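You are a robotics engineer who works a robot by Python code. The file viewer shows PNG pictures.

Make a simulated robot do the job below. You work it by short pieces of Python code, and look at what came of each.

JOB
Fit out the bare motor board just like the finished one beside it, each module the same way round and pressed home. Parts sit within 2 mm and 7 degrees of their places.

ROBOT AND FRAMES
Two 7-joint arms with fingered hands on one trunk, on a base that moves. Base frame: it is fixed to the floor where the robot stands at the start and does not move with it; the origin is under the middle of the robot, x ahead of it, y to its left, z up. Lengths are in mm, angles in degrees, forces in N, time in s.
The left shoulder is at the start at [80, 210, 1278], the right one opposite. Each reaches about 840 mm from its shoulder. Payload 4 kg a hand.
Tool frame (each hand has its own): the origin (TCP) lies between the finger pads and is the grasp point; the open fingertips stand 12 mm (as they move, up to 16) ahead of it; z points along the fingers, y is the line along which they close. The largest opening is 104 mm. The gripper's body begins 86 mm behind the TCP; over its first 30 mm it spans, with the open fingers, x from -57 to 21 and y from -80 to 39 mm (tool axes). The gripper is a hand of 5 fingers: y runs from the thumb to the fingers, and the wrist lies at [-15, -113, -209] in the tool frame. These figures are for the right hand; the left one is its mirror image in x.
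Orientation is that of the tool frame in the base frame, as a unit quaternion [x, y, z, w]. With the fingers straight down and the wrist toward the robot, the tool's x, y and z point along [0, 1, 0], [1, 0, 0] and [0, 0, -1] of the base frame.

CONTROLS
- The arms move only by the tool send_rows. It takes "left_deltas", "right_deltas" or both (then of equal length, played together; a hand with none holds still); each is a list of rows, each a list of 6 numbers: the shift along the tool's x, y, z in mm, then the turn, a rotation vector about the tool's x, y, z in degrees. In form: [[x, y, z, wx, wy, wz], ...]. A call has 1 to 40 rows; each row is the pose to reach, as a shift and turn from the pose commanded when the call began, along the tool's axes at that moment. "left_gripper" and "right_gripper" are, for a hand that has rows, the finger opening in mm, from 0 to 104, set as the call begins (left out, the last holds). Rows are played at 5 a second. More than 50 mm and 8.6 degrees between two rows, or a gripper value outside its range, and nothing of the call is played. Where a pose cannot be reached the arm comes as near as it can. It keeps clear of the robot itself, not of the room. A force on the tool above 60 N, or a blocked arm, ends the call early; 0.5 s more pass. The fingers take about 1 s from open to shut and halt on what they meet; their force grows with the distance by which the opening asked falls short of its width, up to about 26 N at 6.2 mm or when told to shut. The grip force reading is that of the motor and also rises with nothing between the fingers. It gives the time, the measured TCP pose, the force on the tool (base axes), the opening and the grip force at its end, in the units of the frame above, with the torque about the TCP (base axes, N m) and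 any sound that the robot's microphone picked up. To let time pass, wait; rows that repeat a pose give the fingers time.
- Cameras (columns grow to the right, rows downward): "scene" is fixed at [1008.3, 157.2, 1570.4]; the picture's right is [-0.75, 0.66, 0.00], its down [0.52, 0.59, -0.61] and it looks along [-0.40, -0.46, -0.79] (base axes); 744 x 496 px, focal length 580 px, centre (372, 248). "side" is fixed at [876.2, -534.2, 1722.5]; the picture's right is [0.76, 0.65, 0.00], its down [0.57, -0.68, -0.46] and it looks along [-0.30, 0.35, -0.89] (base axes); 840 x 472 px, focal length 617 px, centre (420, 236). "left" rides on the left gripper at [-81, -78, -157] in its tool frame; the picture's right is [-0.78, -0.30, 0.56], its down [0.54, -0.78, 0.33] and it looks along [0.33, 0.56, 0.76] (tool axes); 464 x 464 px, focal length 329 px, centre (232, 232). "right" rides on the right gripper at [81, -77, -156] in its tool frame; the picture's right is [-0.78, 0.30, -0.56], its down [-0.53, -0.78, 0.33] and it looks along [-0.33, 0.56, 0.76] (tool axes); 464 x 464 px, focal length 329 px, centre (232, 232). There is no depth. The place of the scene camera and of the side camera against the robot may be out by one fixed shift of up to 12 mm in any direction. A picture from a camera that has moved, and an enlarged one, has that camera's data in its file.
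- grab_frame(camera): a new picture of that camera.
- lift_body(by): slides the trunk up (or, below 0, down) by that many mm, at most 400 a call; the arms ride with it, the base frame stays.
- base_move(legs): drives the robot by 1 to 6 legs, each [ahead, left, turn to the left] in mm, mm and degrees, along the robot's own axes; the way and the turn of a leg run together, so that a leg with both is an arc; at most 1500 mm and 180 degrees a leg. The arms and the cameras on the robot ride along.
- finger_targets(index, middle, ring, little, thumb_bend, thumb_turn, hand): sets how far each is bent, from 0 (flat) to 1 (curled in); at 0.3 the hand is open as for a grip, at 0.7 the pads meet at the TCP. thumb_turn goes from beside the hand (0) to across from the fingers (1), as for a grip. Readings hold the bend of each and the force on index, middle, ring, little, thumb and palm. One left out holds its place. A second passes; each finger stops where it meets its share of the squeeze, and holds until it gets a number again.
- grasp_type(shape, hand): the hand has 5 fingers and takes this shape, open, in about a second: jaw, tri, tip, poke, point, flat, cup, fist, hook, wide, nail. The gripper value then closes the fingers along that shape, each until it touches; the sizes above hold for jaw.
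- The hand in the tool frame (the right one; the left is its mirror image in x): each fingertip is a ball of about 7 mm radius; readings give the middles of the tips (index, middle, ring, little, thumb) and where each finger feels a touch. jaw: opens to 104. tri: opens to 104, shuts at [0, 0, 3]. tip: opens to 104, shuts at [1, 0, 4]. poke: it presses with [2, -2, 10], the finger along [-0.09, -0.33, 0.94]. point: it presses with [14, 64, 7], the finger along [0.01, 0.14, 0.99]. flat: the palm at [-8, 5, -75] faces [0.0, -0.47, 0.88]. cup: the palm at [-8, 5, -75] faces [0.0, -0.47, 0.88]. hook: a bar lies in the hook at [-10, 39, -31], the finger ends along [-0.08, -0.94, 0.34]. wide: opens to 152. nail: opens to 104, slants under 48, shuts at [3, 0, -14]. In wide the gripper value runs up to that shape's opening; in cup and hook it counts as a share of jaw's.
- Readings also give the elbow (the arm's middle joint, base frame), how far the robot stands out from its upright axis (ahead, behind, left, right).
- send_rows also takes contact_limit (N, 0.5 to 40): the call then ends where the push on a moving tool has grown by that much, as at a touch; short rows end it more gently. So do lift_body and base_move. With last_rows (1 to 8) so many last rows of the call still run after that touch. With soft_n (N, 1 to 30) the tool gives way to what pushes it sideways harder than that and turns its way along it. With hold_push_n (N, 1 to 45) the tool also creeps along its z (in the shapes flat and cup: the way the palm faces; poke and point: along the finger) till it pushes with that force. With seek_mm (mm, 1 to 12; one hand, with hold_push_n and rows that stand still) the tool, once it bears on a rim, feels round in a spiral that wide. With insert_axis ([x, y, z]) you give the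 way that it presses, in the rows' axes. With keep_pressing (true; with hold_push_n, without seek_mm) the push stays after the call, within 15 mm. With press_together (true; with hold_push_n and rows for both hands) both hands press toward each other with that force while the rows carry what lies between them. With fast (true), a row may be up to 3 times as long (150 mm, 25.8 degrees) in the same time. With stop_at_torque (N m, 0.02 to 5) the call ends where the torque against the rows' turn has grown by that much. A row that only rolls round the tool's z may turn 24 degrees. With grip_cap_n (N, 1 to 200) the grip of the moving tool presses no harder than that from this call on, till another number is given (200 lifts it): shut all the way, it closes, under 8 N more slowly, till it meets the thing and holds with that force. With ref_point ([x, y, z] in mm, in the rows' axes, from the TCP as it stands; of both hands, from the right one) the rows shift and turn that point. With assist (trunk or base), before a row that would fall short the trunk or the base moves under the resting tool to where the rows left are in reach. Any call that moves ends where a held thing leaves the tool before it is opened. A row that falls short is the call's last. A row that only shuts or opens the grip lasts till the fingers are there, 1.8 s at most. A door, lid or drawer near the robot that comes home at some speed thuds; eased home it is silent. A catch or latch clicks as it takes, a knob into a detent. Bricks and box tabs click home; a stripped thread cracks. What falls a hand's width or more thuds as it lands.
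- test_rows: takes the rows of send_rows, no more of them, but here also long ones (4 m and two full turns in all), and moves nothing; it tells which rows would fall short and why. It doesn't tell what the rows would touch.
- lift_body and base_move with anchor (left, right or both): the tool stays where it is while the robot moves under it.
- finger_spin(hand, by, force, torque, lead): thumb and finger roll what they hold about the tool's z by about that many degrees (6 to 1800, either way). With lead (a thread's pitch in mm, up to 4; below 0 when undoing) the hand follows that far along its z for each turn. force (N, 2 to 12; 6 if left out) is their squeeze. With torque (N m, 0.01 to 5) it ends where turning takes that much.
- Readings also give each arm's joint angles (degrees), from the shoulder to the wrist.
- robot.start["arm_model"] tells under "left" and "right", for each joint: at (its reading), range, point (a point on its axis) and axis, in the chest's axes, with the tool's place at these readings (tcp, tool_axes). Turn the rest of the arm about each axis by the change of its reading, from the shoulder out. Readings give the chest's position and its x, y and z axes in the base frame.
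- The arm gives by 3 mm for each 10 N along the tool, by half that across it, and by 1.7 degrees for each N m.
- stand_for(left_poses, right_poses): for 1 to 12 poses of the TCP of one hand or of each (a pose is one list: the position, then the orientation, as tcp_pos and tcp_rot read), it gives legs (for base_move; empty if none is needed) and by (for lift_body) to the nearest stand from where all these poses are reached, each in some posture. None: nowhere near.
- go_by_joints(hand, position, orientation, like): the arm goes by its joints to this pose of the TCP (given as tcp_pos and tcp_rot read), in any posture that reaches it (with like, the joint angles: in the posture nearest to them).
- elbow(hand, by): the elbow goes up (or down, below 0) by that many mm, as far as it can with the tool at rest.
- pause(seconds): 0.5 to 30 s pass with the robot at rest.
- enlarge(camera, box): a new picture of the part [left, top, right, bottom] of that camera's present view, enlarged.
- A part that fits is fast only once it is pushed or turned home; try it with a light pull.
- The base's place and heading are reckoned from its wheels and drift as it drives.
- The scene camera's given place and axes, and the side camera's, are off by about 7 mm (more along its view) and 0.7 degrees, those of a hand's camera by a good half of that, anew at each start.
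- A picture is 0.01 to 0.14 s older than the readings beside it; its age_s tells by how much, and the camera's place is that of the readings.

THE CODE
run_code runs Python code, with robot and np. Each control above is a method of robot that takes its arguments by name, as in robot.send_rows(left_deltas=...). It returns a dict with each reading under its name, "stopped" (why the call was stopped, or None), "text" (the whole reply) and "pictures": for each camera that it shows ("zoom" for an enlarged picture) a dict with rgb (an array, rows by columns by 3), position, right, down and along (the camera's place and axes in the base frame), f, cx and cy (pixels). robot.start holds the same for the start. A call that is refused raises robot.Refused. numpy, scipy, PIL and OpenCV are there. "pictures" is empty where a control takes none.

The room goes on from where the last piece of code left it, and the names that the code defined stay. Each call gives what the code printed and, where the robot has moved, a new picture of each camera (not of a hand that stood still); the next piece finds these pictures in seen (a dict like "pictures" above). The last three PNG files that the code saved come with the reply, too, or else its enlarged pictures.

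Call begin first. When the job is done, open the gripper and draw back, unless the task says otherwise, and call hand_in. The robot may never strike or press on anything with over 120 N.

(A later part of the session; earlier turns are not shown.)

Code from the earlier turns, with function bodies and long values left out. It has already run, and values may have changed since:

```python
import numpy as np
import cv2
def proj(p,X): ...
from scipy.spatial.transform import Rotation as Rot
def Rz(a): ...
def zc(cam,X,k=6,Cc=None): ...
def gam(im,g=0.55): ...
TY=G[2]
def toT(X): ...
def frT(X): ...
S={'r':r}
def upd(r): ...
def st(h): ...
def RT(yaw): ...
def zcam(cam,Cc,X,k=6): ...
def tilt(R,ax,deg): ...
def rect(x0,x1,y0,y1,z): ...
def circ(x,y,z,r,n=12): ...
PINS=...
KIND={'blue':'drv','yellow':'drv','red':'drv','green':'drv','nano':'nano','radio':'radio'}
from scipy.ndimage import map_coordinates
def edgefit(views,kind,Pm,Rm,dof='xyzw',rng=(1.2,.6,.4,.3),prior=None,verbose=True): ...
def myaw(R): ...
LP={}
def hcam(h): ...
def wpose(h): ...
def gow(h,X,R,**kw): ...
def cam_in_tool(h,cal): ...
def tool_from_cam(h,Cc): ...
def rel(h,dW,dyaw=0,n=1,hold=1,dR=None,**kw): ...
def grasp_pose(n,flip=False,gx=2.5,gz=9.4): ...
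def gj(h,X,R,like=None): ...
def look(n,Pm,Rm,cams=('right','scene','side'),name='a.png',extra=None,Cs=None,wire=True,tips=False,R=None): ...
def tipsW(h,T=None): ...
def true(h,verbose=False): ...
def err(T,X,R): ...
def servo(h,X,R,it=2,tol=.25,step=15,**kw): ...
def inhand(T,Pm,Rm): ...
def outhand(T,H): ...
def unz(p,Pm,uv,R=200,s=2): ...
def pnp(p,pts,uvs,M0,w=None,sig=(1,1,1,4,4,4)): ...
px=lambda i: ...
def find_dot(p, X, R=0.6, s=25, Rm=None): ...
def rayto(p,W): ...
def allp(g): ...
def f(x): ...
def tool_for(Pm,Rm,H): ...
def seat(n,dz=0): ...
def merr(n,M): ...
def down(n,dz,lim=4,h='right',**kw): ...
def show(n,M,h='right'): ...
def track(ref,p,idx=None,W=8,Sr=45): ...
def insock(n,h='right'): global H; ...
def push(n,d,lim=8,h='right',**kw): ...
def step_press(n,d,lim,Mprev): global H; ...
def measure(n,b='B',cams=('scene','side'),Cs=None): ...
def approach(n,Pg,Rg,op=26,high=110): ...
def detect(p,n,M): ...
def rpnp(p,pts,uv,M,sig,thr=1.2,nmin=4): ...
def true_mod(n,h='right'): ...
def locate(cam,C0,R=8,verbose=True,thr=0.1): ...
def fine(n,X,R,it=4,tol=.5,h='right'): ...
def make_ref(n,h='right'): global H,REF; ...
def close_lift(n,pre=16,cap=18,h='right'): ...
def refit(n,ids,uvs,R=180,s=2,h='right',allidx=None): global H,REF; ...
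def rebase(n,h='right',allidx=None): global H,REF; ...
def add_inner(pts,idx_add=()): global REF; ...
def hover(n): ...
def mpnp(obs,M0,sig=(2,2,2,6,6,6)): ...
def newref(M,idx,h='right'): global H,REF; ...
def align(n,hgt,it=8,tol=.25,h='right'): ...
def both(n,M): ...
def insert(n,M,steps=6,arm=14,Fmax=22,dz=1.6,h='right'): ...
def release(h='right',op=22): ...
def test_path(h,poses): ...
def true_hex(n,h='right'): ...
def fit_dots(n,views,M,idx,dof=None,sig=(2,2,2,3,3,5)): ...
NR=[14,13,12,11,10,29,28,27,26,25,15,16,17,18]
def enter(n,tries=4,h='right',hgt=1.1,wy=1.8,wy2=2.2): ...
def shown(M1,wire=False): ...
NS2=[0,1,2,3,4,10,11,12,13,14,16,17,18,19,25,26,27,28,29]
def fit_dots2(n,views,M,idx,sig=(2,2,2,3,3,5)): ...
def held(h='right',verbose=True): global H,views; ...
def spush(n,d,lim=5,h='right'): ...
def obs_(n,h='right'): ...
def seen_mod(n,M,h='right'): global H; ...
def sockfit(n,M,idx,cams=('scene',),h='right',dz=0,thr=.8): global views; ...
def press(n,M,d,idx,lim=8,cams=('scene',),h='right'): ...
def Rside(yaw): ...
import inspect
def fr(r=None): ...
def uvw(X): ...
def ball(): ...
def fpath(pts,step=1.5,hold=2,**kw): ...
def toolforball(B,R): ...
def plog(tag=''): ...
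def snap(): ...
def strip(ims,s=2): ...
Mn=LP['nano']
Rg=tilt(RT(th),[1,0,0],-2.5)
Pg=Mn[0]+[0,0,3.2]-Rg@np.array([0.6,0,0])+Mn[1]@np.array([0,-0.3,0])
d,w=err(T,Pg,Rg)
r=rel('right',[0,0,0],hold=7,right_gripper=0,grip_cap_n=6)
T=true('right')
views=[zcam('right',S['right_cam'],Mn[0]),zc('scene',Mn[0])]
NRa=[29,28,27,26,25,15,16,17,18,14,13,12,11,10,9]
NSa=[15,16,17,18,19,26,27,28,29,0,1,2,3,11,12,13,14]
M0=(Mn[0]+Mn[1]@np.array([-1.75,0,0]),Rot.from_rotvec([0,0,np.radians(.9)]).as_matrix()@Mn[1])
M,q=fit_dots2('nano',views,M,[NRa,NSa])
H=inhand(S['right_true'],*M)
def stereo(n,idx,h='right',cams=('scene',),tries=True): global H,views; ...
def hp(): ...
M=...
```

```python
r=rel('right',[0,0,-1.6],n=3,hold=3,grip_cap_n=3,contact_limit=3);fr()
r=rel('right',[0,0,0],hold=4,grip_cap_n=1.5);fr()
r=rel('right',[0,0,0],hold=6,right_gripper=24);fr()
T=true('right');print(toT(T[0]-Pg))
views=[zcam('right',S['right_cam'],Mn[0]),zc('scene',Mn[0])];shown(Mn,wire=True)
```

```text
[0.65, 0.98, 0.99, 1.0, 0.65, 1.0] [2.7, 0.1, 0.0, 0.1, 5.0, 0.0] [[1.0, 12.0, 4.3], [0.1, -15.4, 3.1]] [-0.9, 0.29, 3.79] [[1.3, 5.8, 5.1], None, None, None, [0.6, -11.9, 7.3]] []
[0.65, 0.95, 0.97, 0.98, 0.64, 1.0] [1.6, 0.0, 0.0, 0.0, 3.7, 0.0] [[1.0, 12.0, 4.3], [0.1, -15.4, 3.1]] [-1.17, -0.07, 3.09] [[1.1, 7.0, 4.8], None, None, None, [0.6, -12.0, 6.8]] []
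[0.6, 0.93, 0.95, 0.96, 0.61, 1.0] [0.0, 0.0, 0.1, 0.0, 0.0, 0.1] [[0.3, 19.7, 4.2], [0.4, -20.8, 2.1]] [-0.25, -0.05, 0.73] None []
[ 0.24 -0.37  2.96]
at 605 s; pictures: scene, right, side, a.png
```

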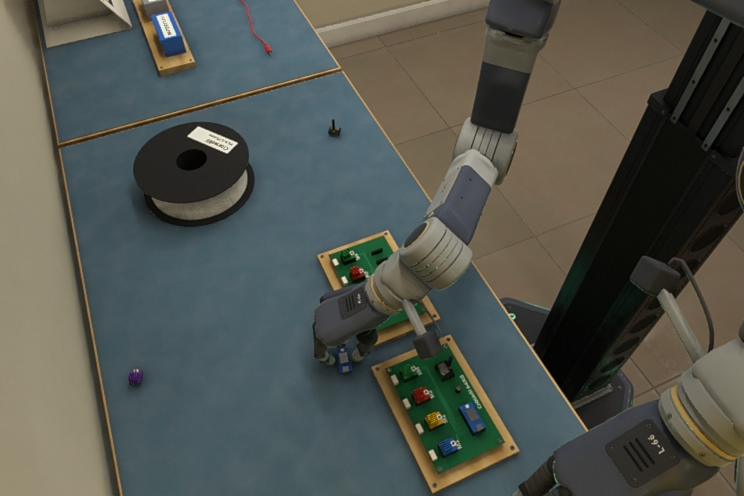

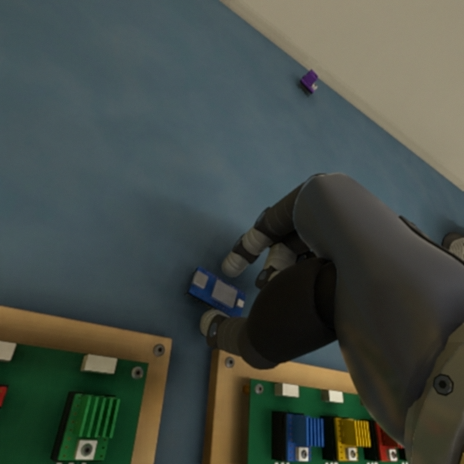

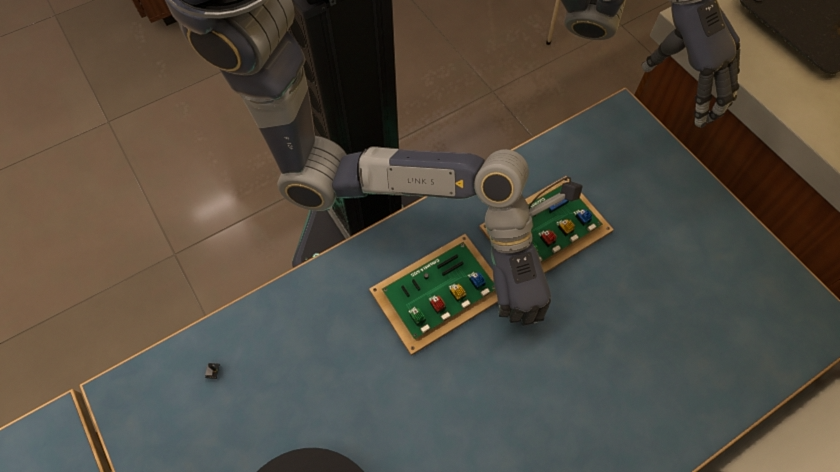

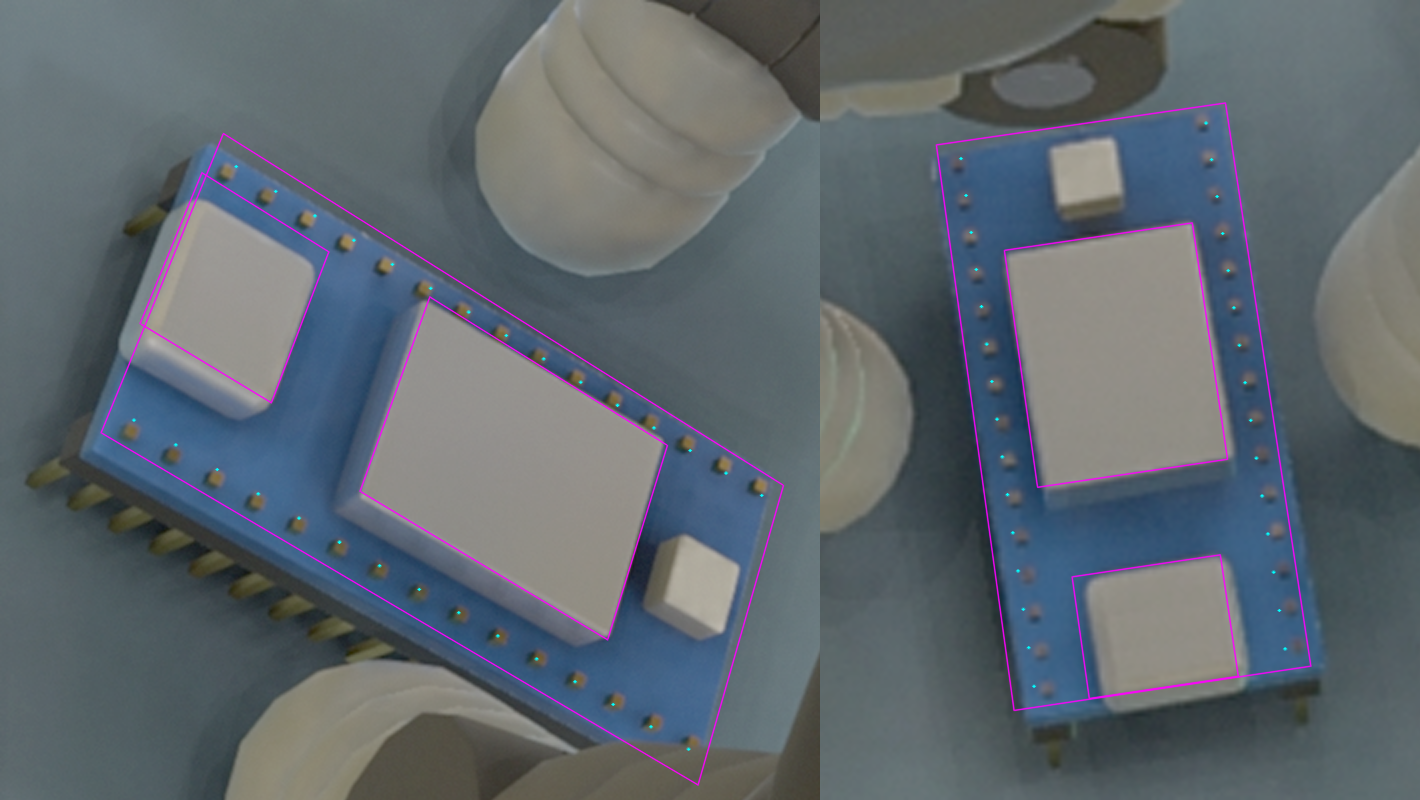

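```python
Mn,q=fit_dots2('nano',views,(Mn[0]+frT([-.3,0,0]),Rot.from_rotvec([0,0,np.radians(1.2)]).as_matrix()@Mn[1]),[NRa,NSa]);Mn,q=fit_dots2('nano',views,Mn,[NRa,NSa]);th=myaw(Mn[1])-TY;print(toT(Mn[0]),th,q)
Mn=(Mn[0],Rz(TY+th));LP['nano']=Mn
Rg=tilt(RT(th),[1,0,0],1.0)
Pg=Mn[0]+[0,0,2.2]-Rg@np.array([0.6,-1.2,0])
T=fine('nano',Pg+[0,0,2.0],Rg,it=3,tol=.45);fr()
for k in range(6):
    rel('right',[0,0,-.6],hold=3);T=true_mod('nano');print(toT(T[0]-Pg),[toT(e-Mn[0]) for e in tipsW('right',T)]);fr()
    if max(S['r']['right_finger forces'])>.35 or T[0][2]<Pg[2]-.5: break
views=[zcam('right',S['right_cam'],Mn[0]),zc('scene',Mn[0])];shown(Mn,wire=True)
```

```text
[794.71  75.75 787.  ] -13.382870748826537 0.953125
  by module: shift [-0.01  0.01 -0.01] [-0.08 -0.08 -0.03] 10 0.15
  err [ 0.82  0.71 -2.01] [0.67 3.5  1.26] 4
  by module: shift [ 0.04 -0.05 -0.12] [-0.09 -0.01 -0.01] 10 0.18
  err [ 0.57  0.16 -0.4 ] [ 0.08 -0.16 -0.11] 4
  by module: shift [ 0.03 -0.03 -0.02] [-0.24  0.01 -0.03] 10 0.24
  err [-0.52 -0.79  0.64] [ 0.1  -0.12 -0.11] 4
  by module: shift [ 0.  0. -0.] [-0.13 -0.04 -0.04] 10 0.17
  err [ 0.37 -0.17  0.22] [ 0.09 -0.15 -0.12] 4
[0.6, 0.93, 0.95, 0.96, 0.61, 1.0] [0.1, 0.1, 0.1, 0.1, 0.1, 0.1] [[0.3, 19.7, 4.2], [0.4, -20.8, 2.1]] [0.07, 0.09, -0.29] None []
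  by module: shift [ 0.   -0.01  0.01] [-0.14 -0.08 -0.05] 10 0.19
[-0.33  0.16  1.79] [array([19.86, -4.92, -0.61]), array([-19.49,   4.46,   2.26])]
[0.6, 0.93, 0.95, 0.96, 0.61, 1.0] [0.0, 0.1, 0.1, 0.0, 0.0, 0.0] [[0.3, 19.7, 4.2], [0.4, -20.8, 2.1]] [0.57, 0.09, -0.3] None []
  by module: shift [ 0.06 -0.05 -0.13] [-0.05 -0.02 -0.  ] 10 0.19
[0.08 0.13 1.47] [array([20.26, -4.94, -0.93]), array([-19.09,   4.44,   1.96])]
[0.6, 0.93, 0.95, 0.96, 0.61, 1.0] [0.1, 0.0, 0.0, 0.1, 0.0, 0.0] [[0.3, 19.7, 4.2], [0.4, -20.8, 2.1]] [0.01, 0.23, 0.04] None []
  by module: shift [ 0.02 -0.02 -0.06] [-0.11 -0.03 -0.04] 10 0.17
[-0.16 -0.17  1.25] [array([20.04, -5.23, -1.13]), array([-19.32,   4.11,   1.72])]
[0.6, 0.93, 0.95, 0.96, 0.61, 1.0] [1.1, 0.0, 0.0, 0.1, 0.0, 0.0] [[0.3, 19.7, 4.2], [0.4, -20.8, 2.1]] [0.1, -0.22, 1.51] [[3.5, 21.4, 13.2], None, None, None, None] []
at 611 s; pictures: scene, right, side, a.png
```

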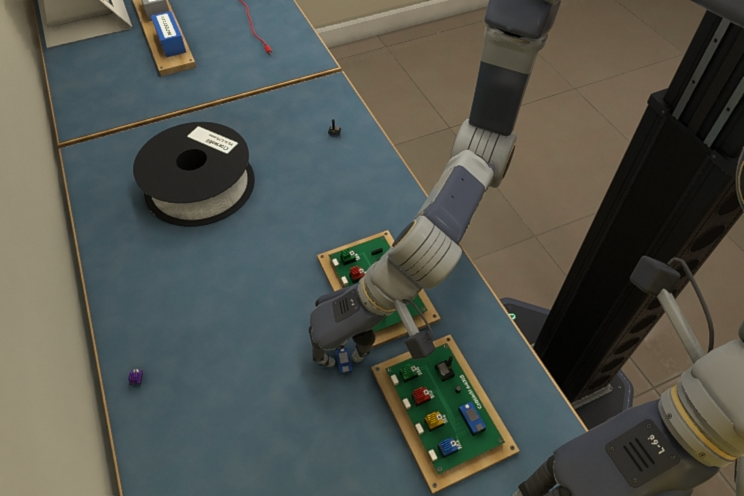

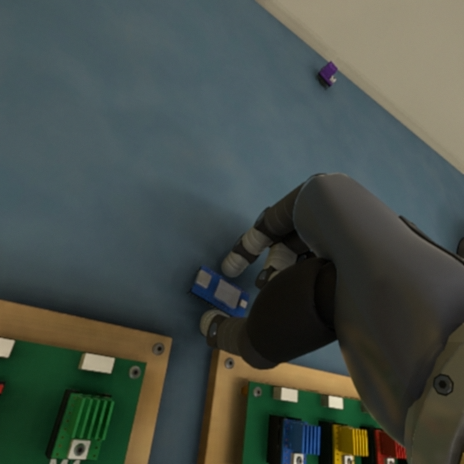

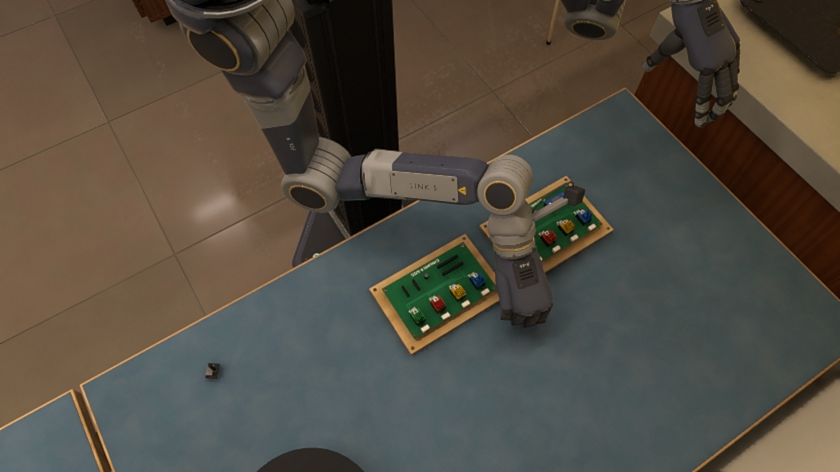

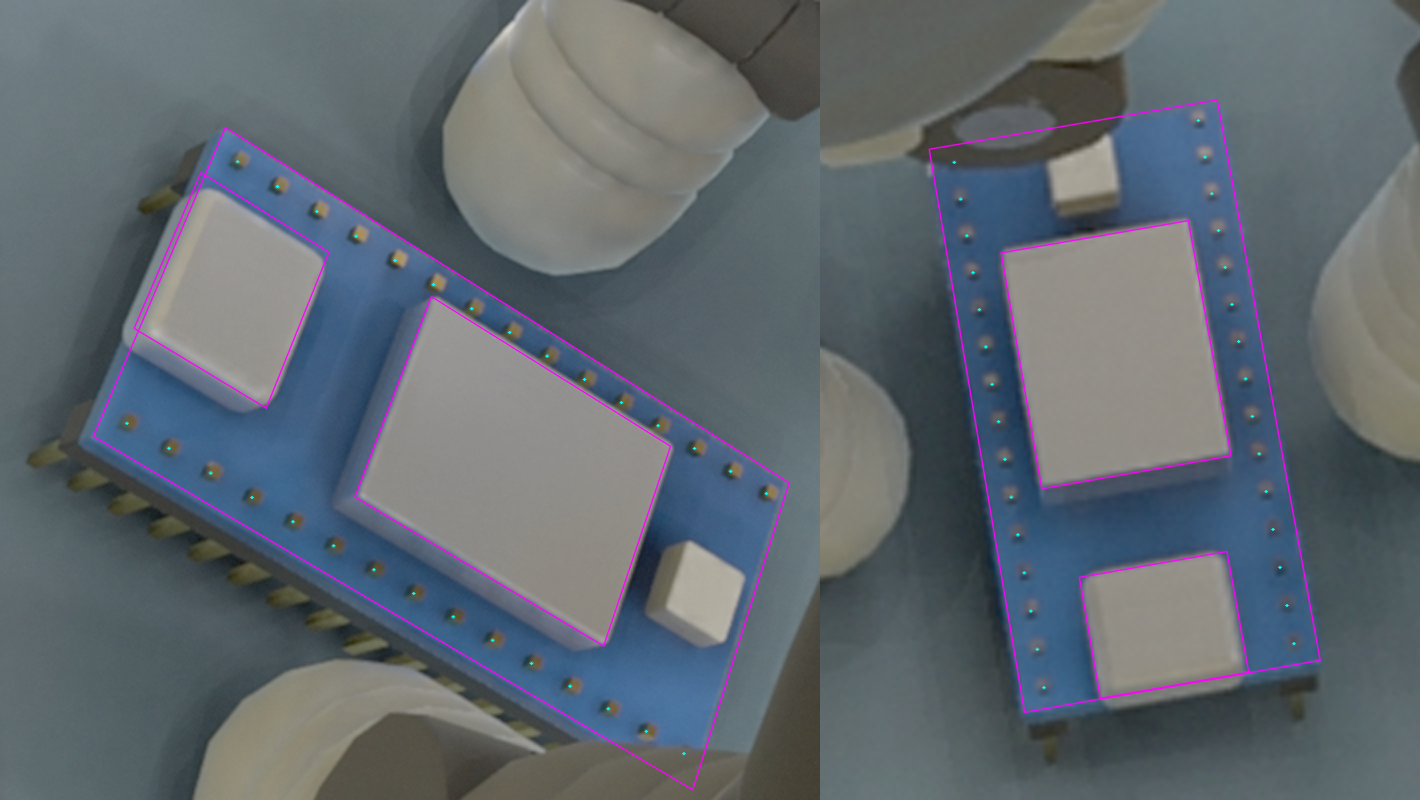

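```python
def touchtest(ax,ay,z0=1.2):
    Rg=tilt(tilt(RT(th),[1,0,0],ax),[0,1,0],ay)
    Pg=Mn[0]+[0,0,-1.0]-Rg@np.array([0.4,-1.2,3.2])     # ball mid 1 mm under the board top
    rel('right',[0,0,1.5],hold=0)
    T=true('right');d,w=err(T,Pg+[0,0,2.5],Rg);rel('right',d,dR=w,n=4,hold=2,contact_limit=3)
    T=fine('nano',Pg+[0,0,z0+.6],Rg,it=2,tol=.6)
    for k in range(7):
        rel('right',[0,0,-.6],hold=3);T=true_mod('nano');r=S['r']
        print(toT(T[0]-Pg),[round((e-Mn[0])[2],2) for e in tipsW('right',T)],r['right_finger forces'][0::4],(r.get('right_touch') or [0]*5)[0::4])
        if max(r['right_finger forces'])>.35 or T[0][2]<Pg[2]-1.5: break
    return Pg,Rg
Pg,Rg=touchtest(-1,10);st('right')
views=[zcam('right',S['right_cam'],Mn[0]),zc('scene',Mn[0])];shown(Mn,wire=True)
```

```text
by module: shift [-0.01 -0.01 -0.02] [ 0.02 -0.07 -0.01] 10 0.10
  err [ 0.72 -0.11 -0.79] [-0.23  0.11  0.2 ] 4
  by module: shift [-0.01 -0.   -0.04] [ 0.13 -0.09 -0.04] 10 0.12
  err [ 0.22  0.16 -0.28] [-0.21  0.12  0.19] 4
  by module: shift [ 0.01 -0.02 -0.08] [ 0.03 -0.04 -0.  ] 10 0.09
[-0.79  0.16  1.49] [np.float64(-0.13), np.float64(1.22)] [0.0, 0.1] [0, 0]
  by module: shift [ 0.04 -0.03 -0.14] [ 0.06 -0.08 -0.01] 10 0.11
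[-0.61 -0.17  1.15] [np.float64(-0.49), np.float64(0.9)] [0.1, 2.8] [None, [-5.7, -21.5, 11.4]]
right T [794.02  71.41 793.7 ] yaw -13.7 z [  5.94  16.81 -98.4 ] F [-1.6, -0.7, 3.1] w 23.7 0.0 q [-32.3, 7.7, -6.1, 95.0, -24.1, -72.1, 56.9] elb [ 443.22 -135.24  911.1 ] chest z 1209.0
at 615 s; pictures: scene, right, side, a.png
```

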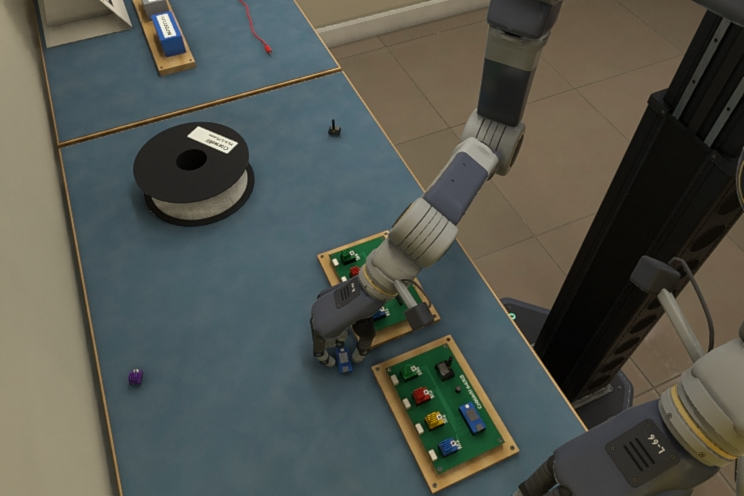

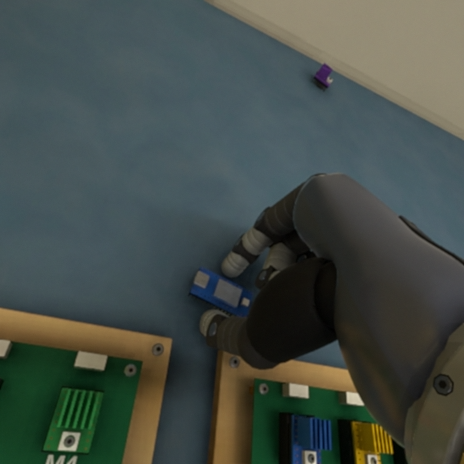

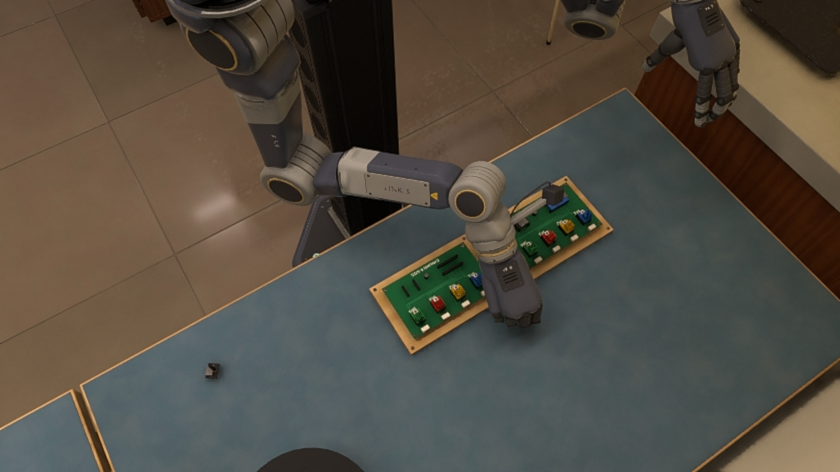

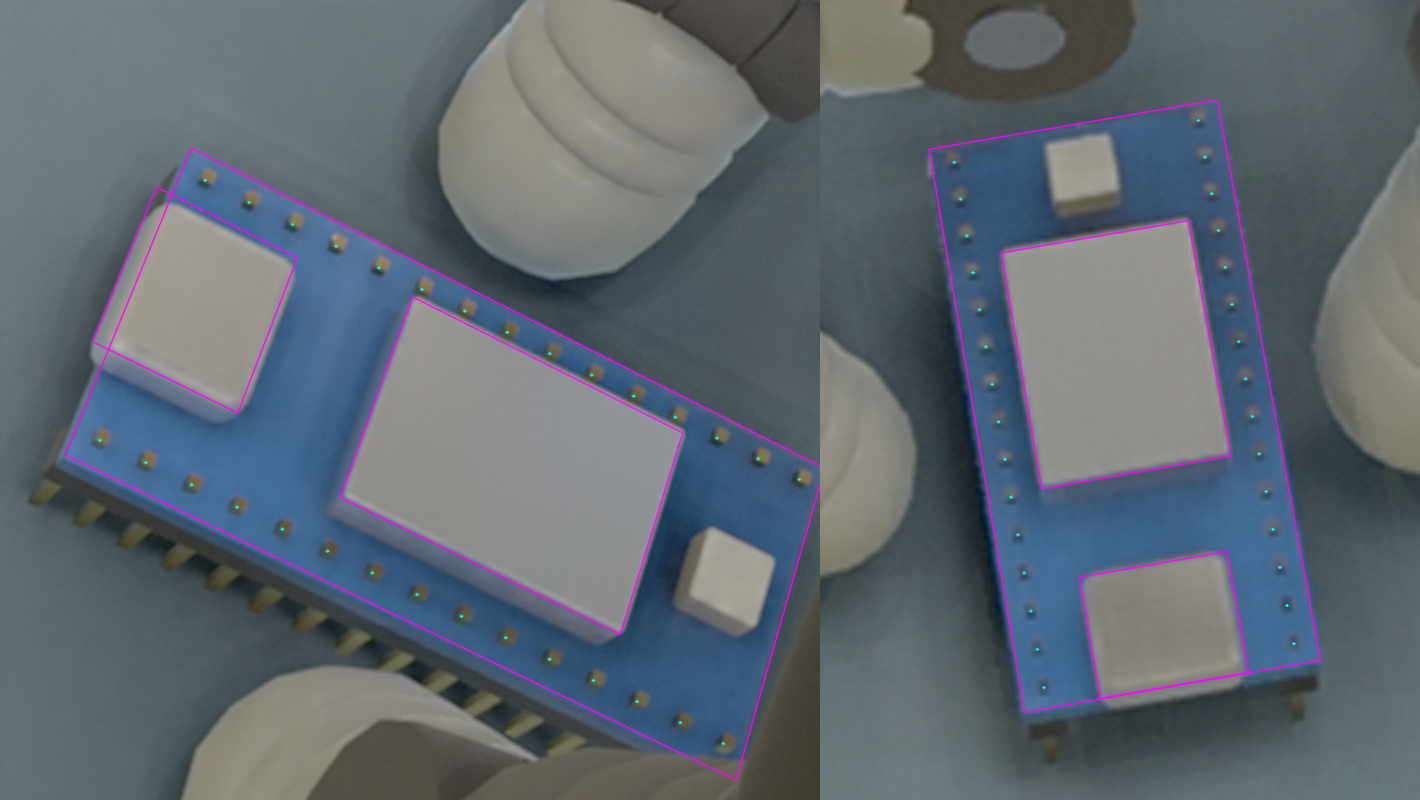

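```python
Pg,Rg=touchtest(-1.2,3,z0=1.0)
rel('right',[0,0,-.6],hold=3);fr()
T=true_mod('nano');print(toT(T[0]-Pg),[toT(e-Mn[0]) for e in tipsW('right',T)])
r=rel('right',[0,0,0],hold=7,right_gripper=0,grip_cap_n=6);fr();print(r['right_width'],r['right_finger_force'])
T=true('right');print(toT(T[0]-Pg),[toT(e-Mn[0]) for e in tipsW('right',T)])
H=inhand(T,*Mn);M=stereo('nano',[NRa,NSa]);S['R0']=H[1].copy();print(hp(),toT(M[0]-Mn[0]),toT(np.degrees(Rot.from_matrix(M[1]@Mn[1].T).as_rotvec())))
shown(M,wire=True)
```

```text
by module: shift [ 0.01  0.   -0.03] [ 0.02 -0.03 -0.  ] 10 0.16
  err [-1.13 -0.57 -1.48] [-0.06  0.31  0.1 ] 4
  by module: shift [ 0.04 -0.03 -0.15] [ 0.03 -0.03 -0.  ] 10 0.15
  err [-0.18  0.03 -0.96] [-0.09  0.25  0.1 ] 4
  by module: shift [ 0.01 -0.01 -0.06] [-0.04 -0.05  0.  ] 10 0.16
  err [ 0.05 -0.21  0.31] [-0.05  0.29  0.08] 4
  by module: shift [-0.04  0.05  0.1 ] [-0.16 -0.06 -0.02] 10 0.17
[-0.28  0.36  0.76] [np.float64(-0.71), np.float64(-0.82)] [0.1, 0.3] [None, [3.8, -22.9, 11.8]]
  by module: shift [ 0.03 -0.03 -0.06] [-0.11 -0.03  0.  ] 10 0.15
[-0.3   0.5   0.94] [np.float64(-0.52), np.float64(-0.63)] [0.1, 0.5] [None, [3.6, -22.5, 12.1]]
[0.6, 0.93, 0.95, 0.96, 0.6, 1.0] [0.0, 0.1, 0.0, 0.0, 3.0, 0.0] [[0.3, 19.7, 4.2], [0.6, -19.9, 3.3]] [-0.05, 0.1, 2.8] [None, None, None, None, [3.4, -23.8, 11.8]] []
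  by module: shift [ 0.01  0.   -0.02] [-0.07 -0.04 -0.  ] 10 0.14
[0.13 0.62 0.74] [array([20.48, -4.29, -0.74]), array([-17.98,   5.19,  -0.81])]
[0.65, 1.0, 1.0, 1.0, 0.64, 1.0] [6.4, 0.1, 0.0, 0.0, 8.9, 0.0] [[1.0, 10.6, 5.0], [0.4, -16.6, 3.2]] [-1.37, 1.05, 3.77] [[1.3, 6.6, 5.1], None, None, None, [0.9, -13.3, 5.5]] []
9.1 5.9
[-0.64  0.68  1.01] [array([11.05, -1.38, -1.47]), array([-15.6 ,   4.28,  -0.37])]
H [ 0.16 -2.35  3.11] rot [0. 0. 0.] q 0.92 [-1.8   0.72  0.05] [0.01 0.93 1.86]
at 624 s; pictures: scene, right, side, a.png
```

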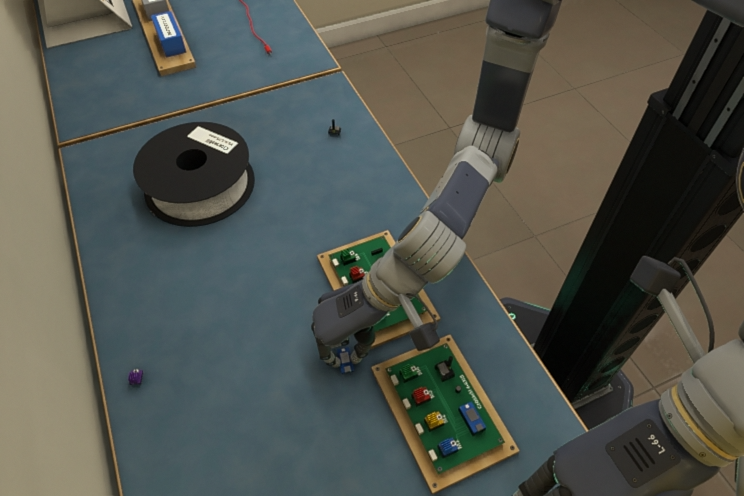

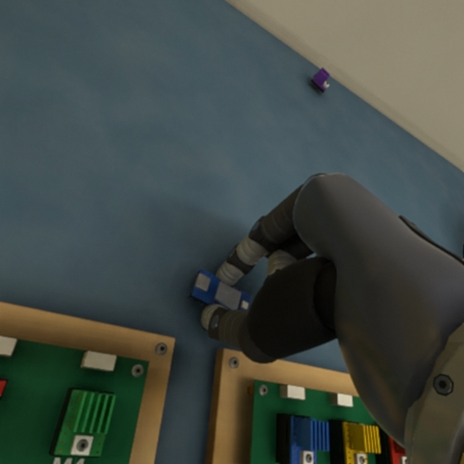

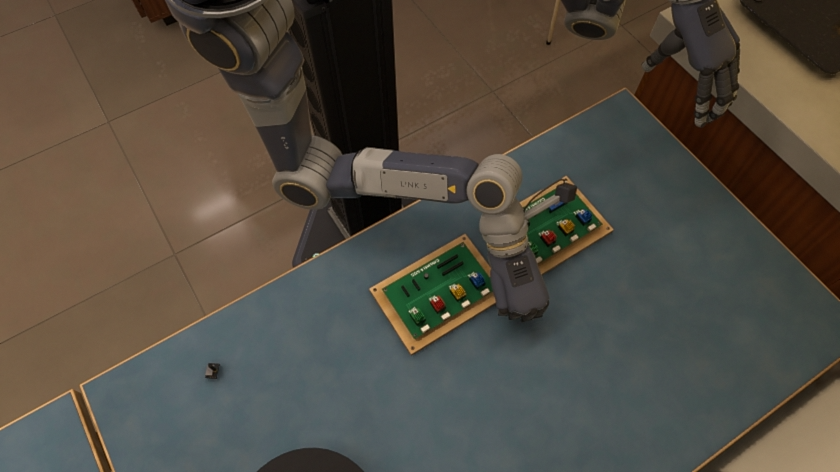

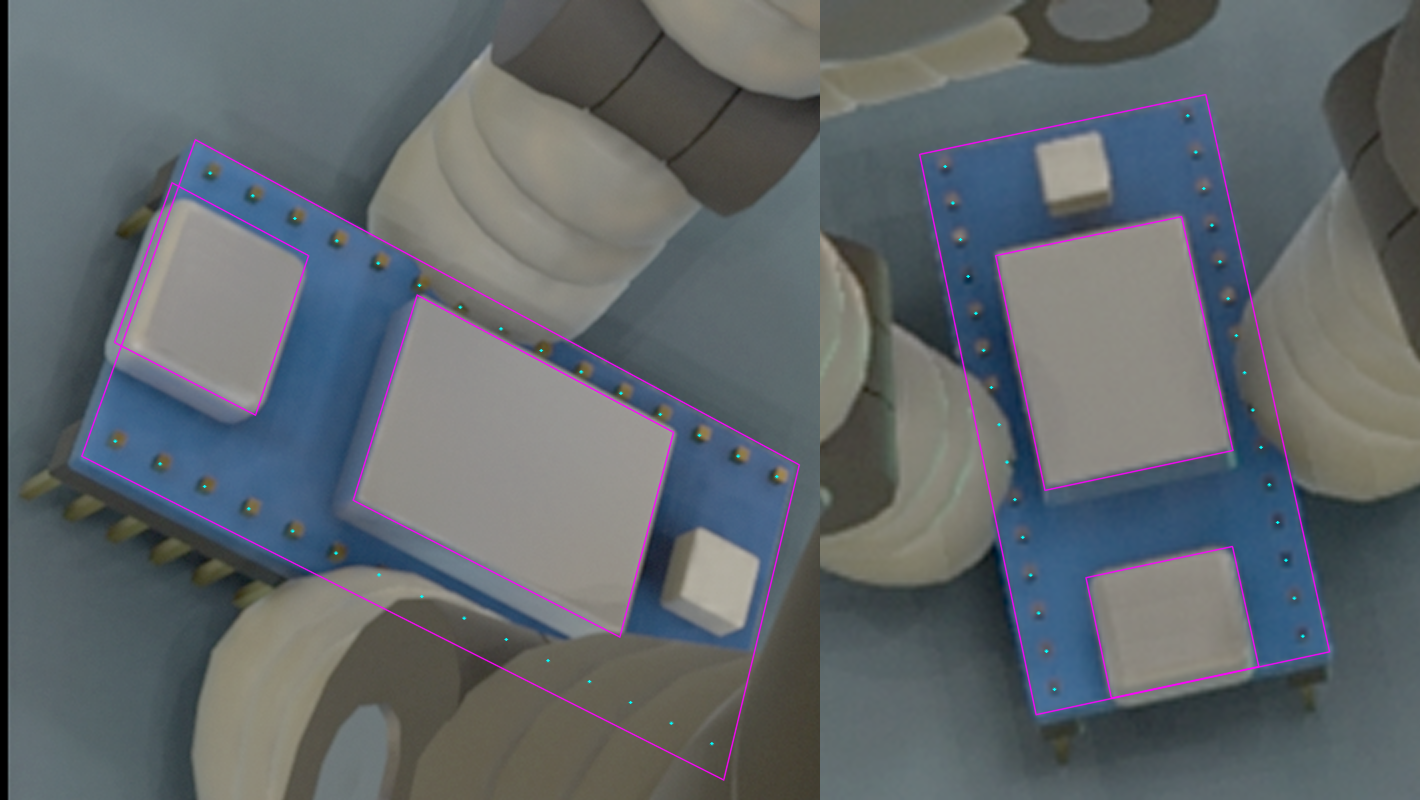

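```python
rel('right',[0,0,4.5],n=3,hold=1);fr()
M=stereo('nano',[NRa,NSa]);print(hp(),toT(M[0]-Mn[0]))
for k in range(2):
    upd(robot.pause(seconds=1.5));M=stereo('nano',[NRa,NSa]);print(hp(),toT(M[0]-Mn[0]));fr()
shown(M,wire=True)
```

```text
[0.65, 1.0, 1.0, 1.0, 0.64, 1.0] [7.0, 0.1, 0.0, 0.1, 6.8, 0.1] [[1.0, 10.6, 5.0], [0.4, -16.6, 3.2]] [-0.6, 0.0, -0.4] [[0.7, 6.7, 4.0], None, None, None, [-0.1, -10.7, 4.0]] []
H [ 0.06 -2.25  3.17] rot [ 1.04  0.12 -1.54] q 0.84 [-0.8   0.08  2.58]
H [ 0.24 -2.16  3.32] rot [ 0.97  0.28 -0.44] q 0.94 [-0.55  0.29  2.46]
[0.65, 1.0, 1.0, 1.0, 0.64, 1.0] [7.0, 0.1, 0.0, 0.0, 7.0, 0.1] [[1.0, 10.6, 5.0], [0.4, -16.6, 3.2]] [-0.01, 0.03, -0.16] [[1.5, 6.9, 4.1], None, None, None, [-0.5, -10.7, 4.0]] []
H [ 1.13 -2.21  3.3 ] rot [1.25 0.94 3.76] q 0.92 [-0.37  1.15  2.52]
[0.65, 1.0, 1.0, 1.0, 0.64, 1.0] [7.2, 0.0, 0.1, 0.1, 7.1, 0.1] [[1.0, 10.6, 5.0], [2.4, -17.3, 3.6]] [0.02, 0.39, 0.29] [[1.0, 7.1, 3.8], None, None, None, [2.3, -10.8, 4.0]] []
at 628 s; pictures: scene, side, a.png
```

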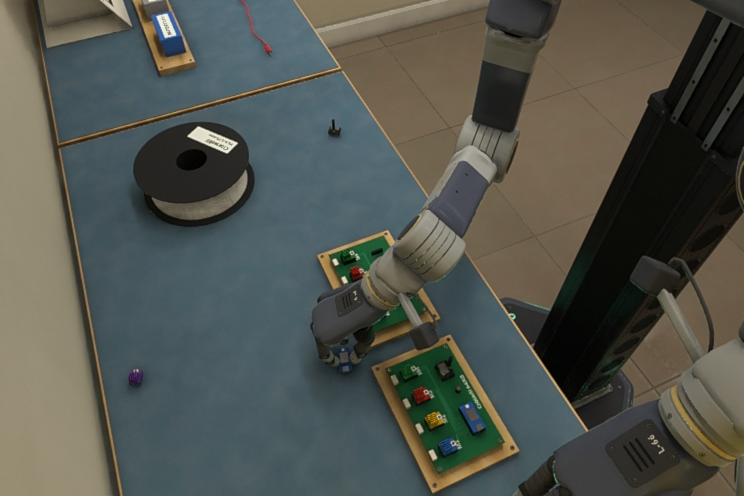

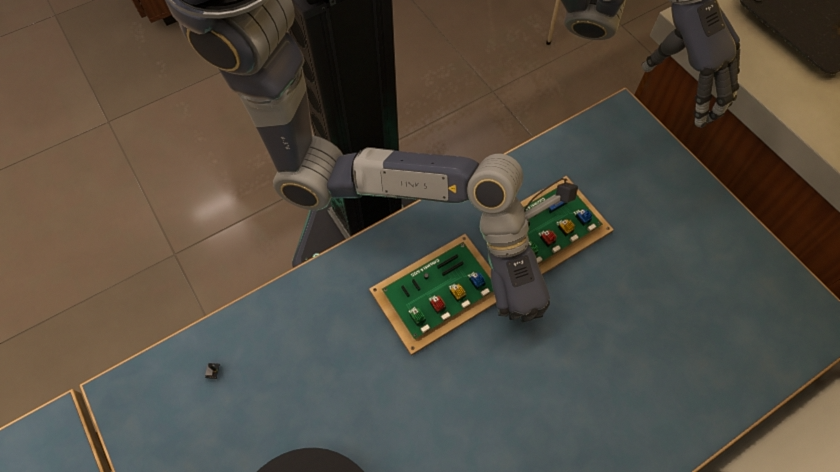

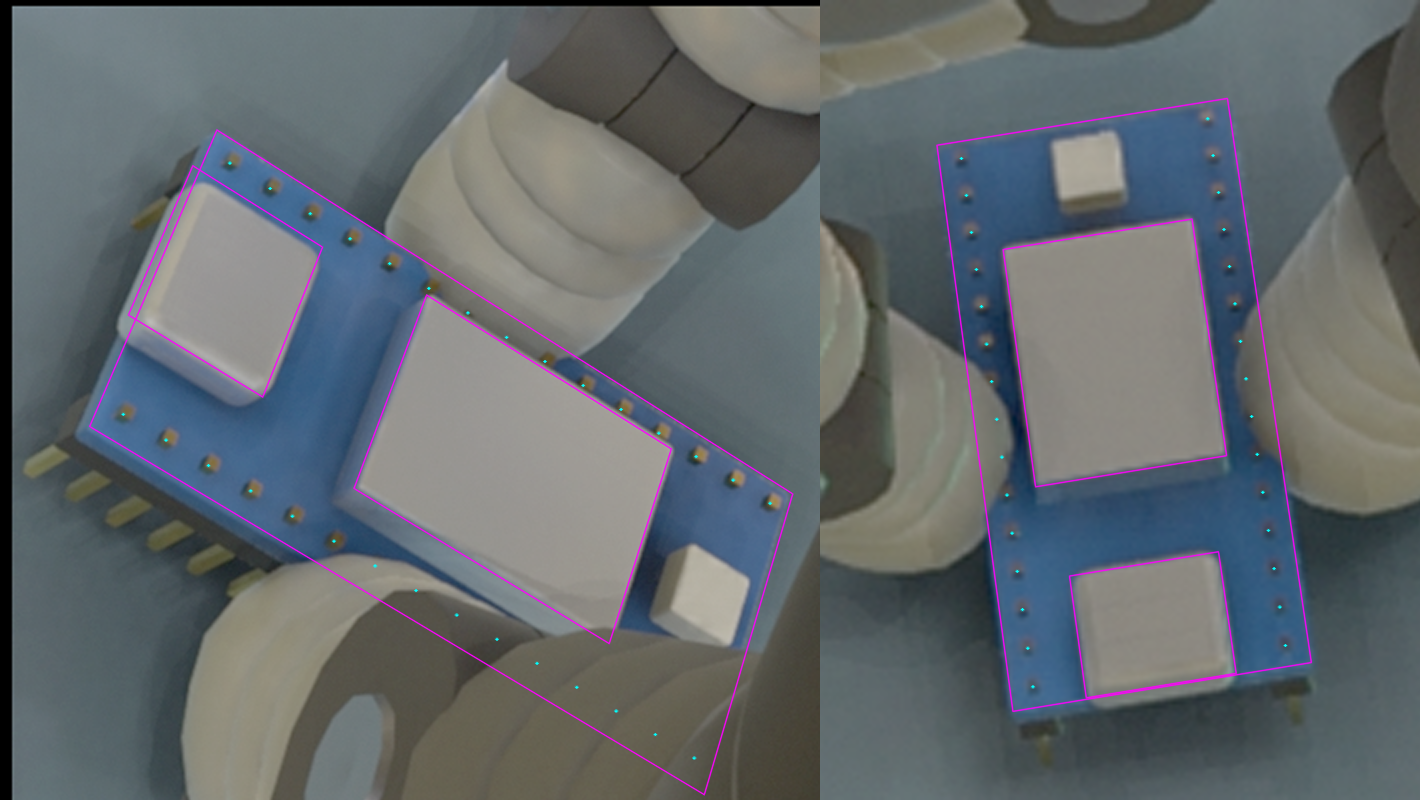

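```python
rel('right',[0,0,52],n=3,hold=0,grip_cap_n=7)
X,R=tool_for(*seat('nano',30),H);gow('right',X,R)
X,R=tool_for(*seat('nano',5.95+7),H);gow('right',X,R,contact_limit=3);st('right')
def sm(n,idx,tag=''):
    M=stereo(n,idx);d,w=merr(n,M);r=S['r'];print(tag,'tips',d,'rot',w,'|',hp(),'F',toT(r.get('right_mean force',r['right_force'])),r['right_finger forces'][0::4],S['right_n']);return M
M=sm('nano',[NRa,NSa]);shown(M,wire=True)
```

```text
right T [674.93   8.21 829.5 ] yaw 1.7 z [  6.06   4.03 -99.74] F [-0.2, -1.6, -0.6] w 8.6 6.4 q [-33.5, -17.7, -8.5, 123.1, -26.7, -72.7, 40.4] elb [ 333.   -206.04  931.3 ] chest z 1210.1
 tips [-0.57 -1.56  6.19] rot [-0.29  0.23  0.09] | H [ 1.13 -2.21  3.3 ] rot [1.25 0.94 3.76] q 0.34 F [ 0.29 -1.59 -0.6 ] [7.9, 7.8] 10
at 632 s; pictures: scene, right, side, a.png
```

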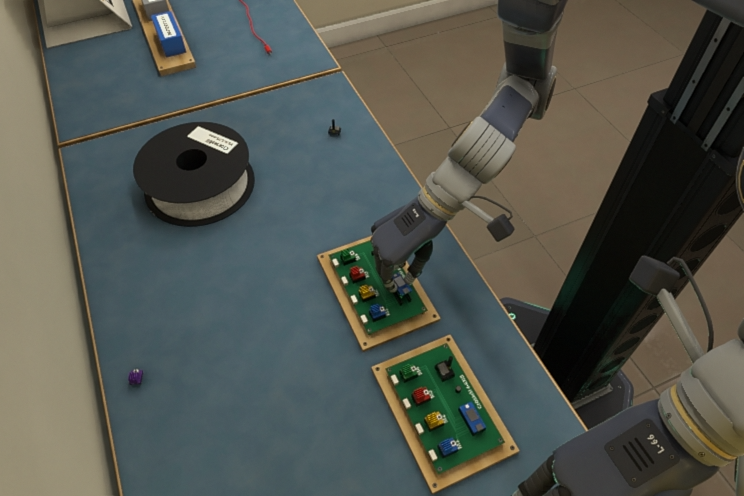

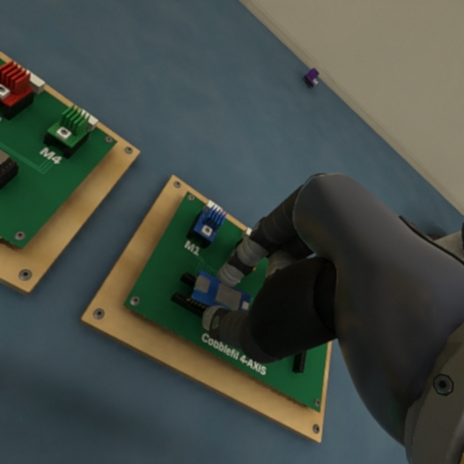

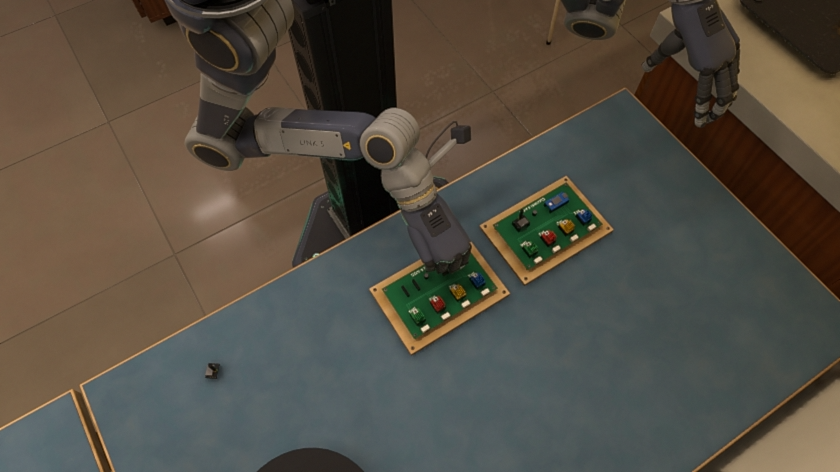

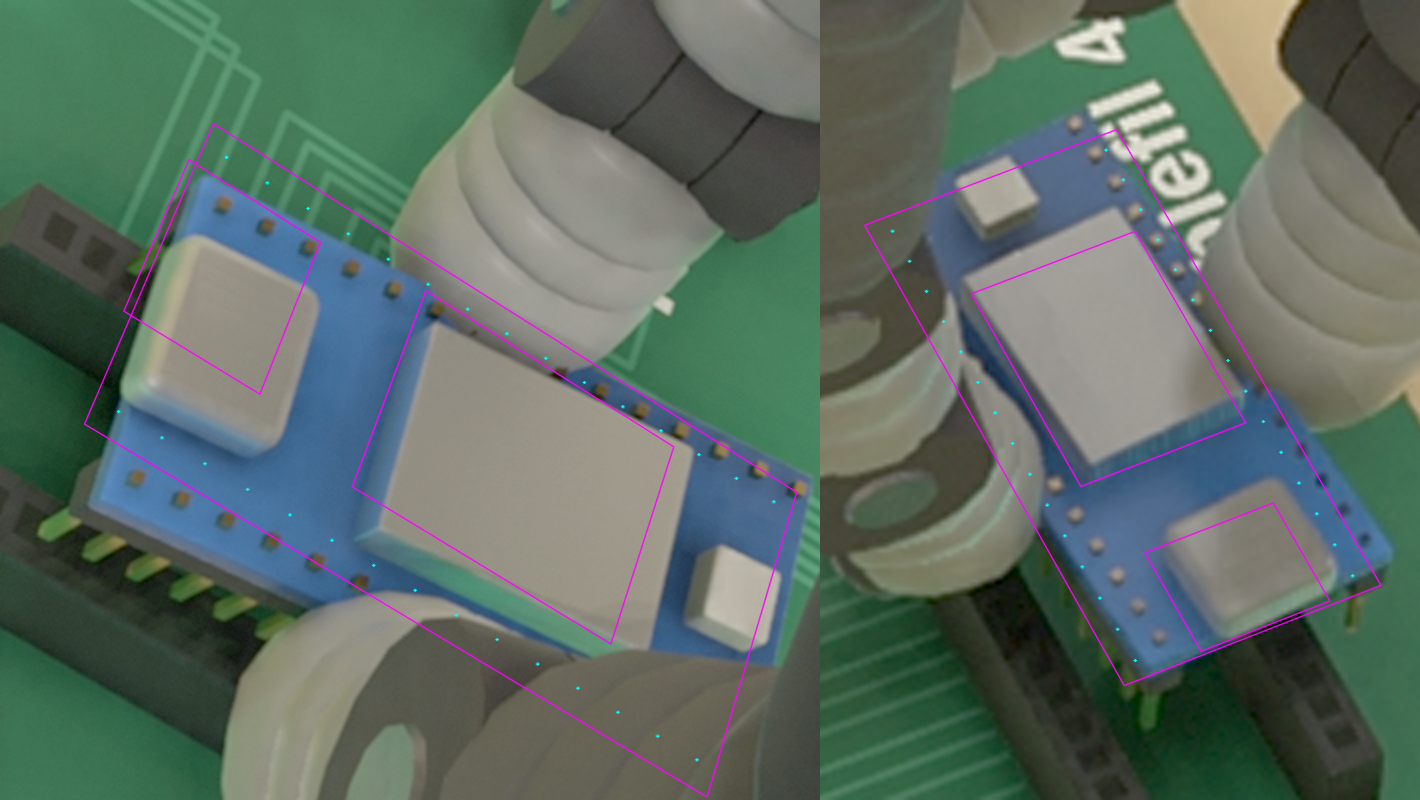

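```python
NSb=[0,1,2,3,4,5,10,11,12,13,14,24,25,26,27,28,29]
def dotmap(p,sc):
    im=gam(p['rgb'],.6).astype(np.float32);a=im[...,0]-im[...,2]
    return cv2.GaussianBlur(a,(0,0),.25*sc)-cv2.GaussianBlur(a,(0,0),.8*sc)
def coarse(n,views,M,idx,T,rx=1.25,ry=2.6,ryaw=8,rz=(0,),zd=.35):
    P3=[np.array([(*PINS[KIND[n]][i],zd) for i in ii]) for ii in idx]
    maps=[dotmap(p,p['f']/np.linalg.norm(M[0]-p['position'])) for p in views]
    best=(-1e9,M)
    g=np.array([(a,b,c) for a in np.arange(-rx,rx+.01,.25) for b in np.arange(-ry,ry+.01,.26) for c in rz])@T[1].T
    for yw in np.arange(-ryaw,ryaw+.1,.8):
        R=Rot.from_rotvec([0,0,np.radians(yw)]).as_matrix()@M[1];s=np.zeros(len(g))
        for p,m,P,wt in zip(views,maps,P3,[1,.6,.6]):
            W=(M[0]+P@R.T)[None]+g[:,None];uv=proj(p,W.reshape(-1,3))-.5
            s+=wt*np.clip(map_coordinates(m,[uv[:,1],uv[:,0]],order=1,mode='nearest'),-5,15).reshape(len(g),-1).sum(1)
        j=s.argmax()
        if s[j]>best[0]: best=(s[j],(M[0]+g[j],R))
    return best[1]
def stereo(n,idx,h='right',cams=('scene',),rz=(-.8,0,.8)):
    global H,views
    T=true(h);M=outhand(T,H);views=[zcam(h,S[h+'_cam'],M[0])]+[zc(c,M[0]) for c in cams];S['p']=views[0]
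    best=(M,0)
    for k in range(2):
        M1=M if k==0 else coarse(n,views,M,idx,T,rz=rz,zd=.35 if n!='radio' else .6)
        c=fit_dots2(n,views,M1,idx)
        if c[1]>.5: c=fit_dots2(n,views,c[0],idx)
        if c[1]>best[1]: best=c
        if best[1]>.8: break
    S['q']=best[1];S['ok']=best[1]>.65
    if S['ok']: H=inhand(T,*best[0]);S['Hz']=H[0][2];return best[0]
    return best[0]
import time;t0=time.time()
M=sm('nano',[NRa,NSb]);print(time.time()-t0);shown(M,wire=True)
```

```text
 tips [-1.1  -0.99  5.82] rot [-2.15 -0.9   5.35] | H [ 1.13 -2.21  3.3 ] rot [1.25 0.94 3.76] q 0.62 F [ 0.29 -1.59 -0.6 ] [7.9, 7.8] 10
10.744632482528687
at 632 s; pictures: a.png
```

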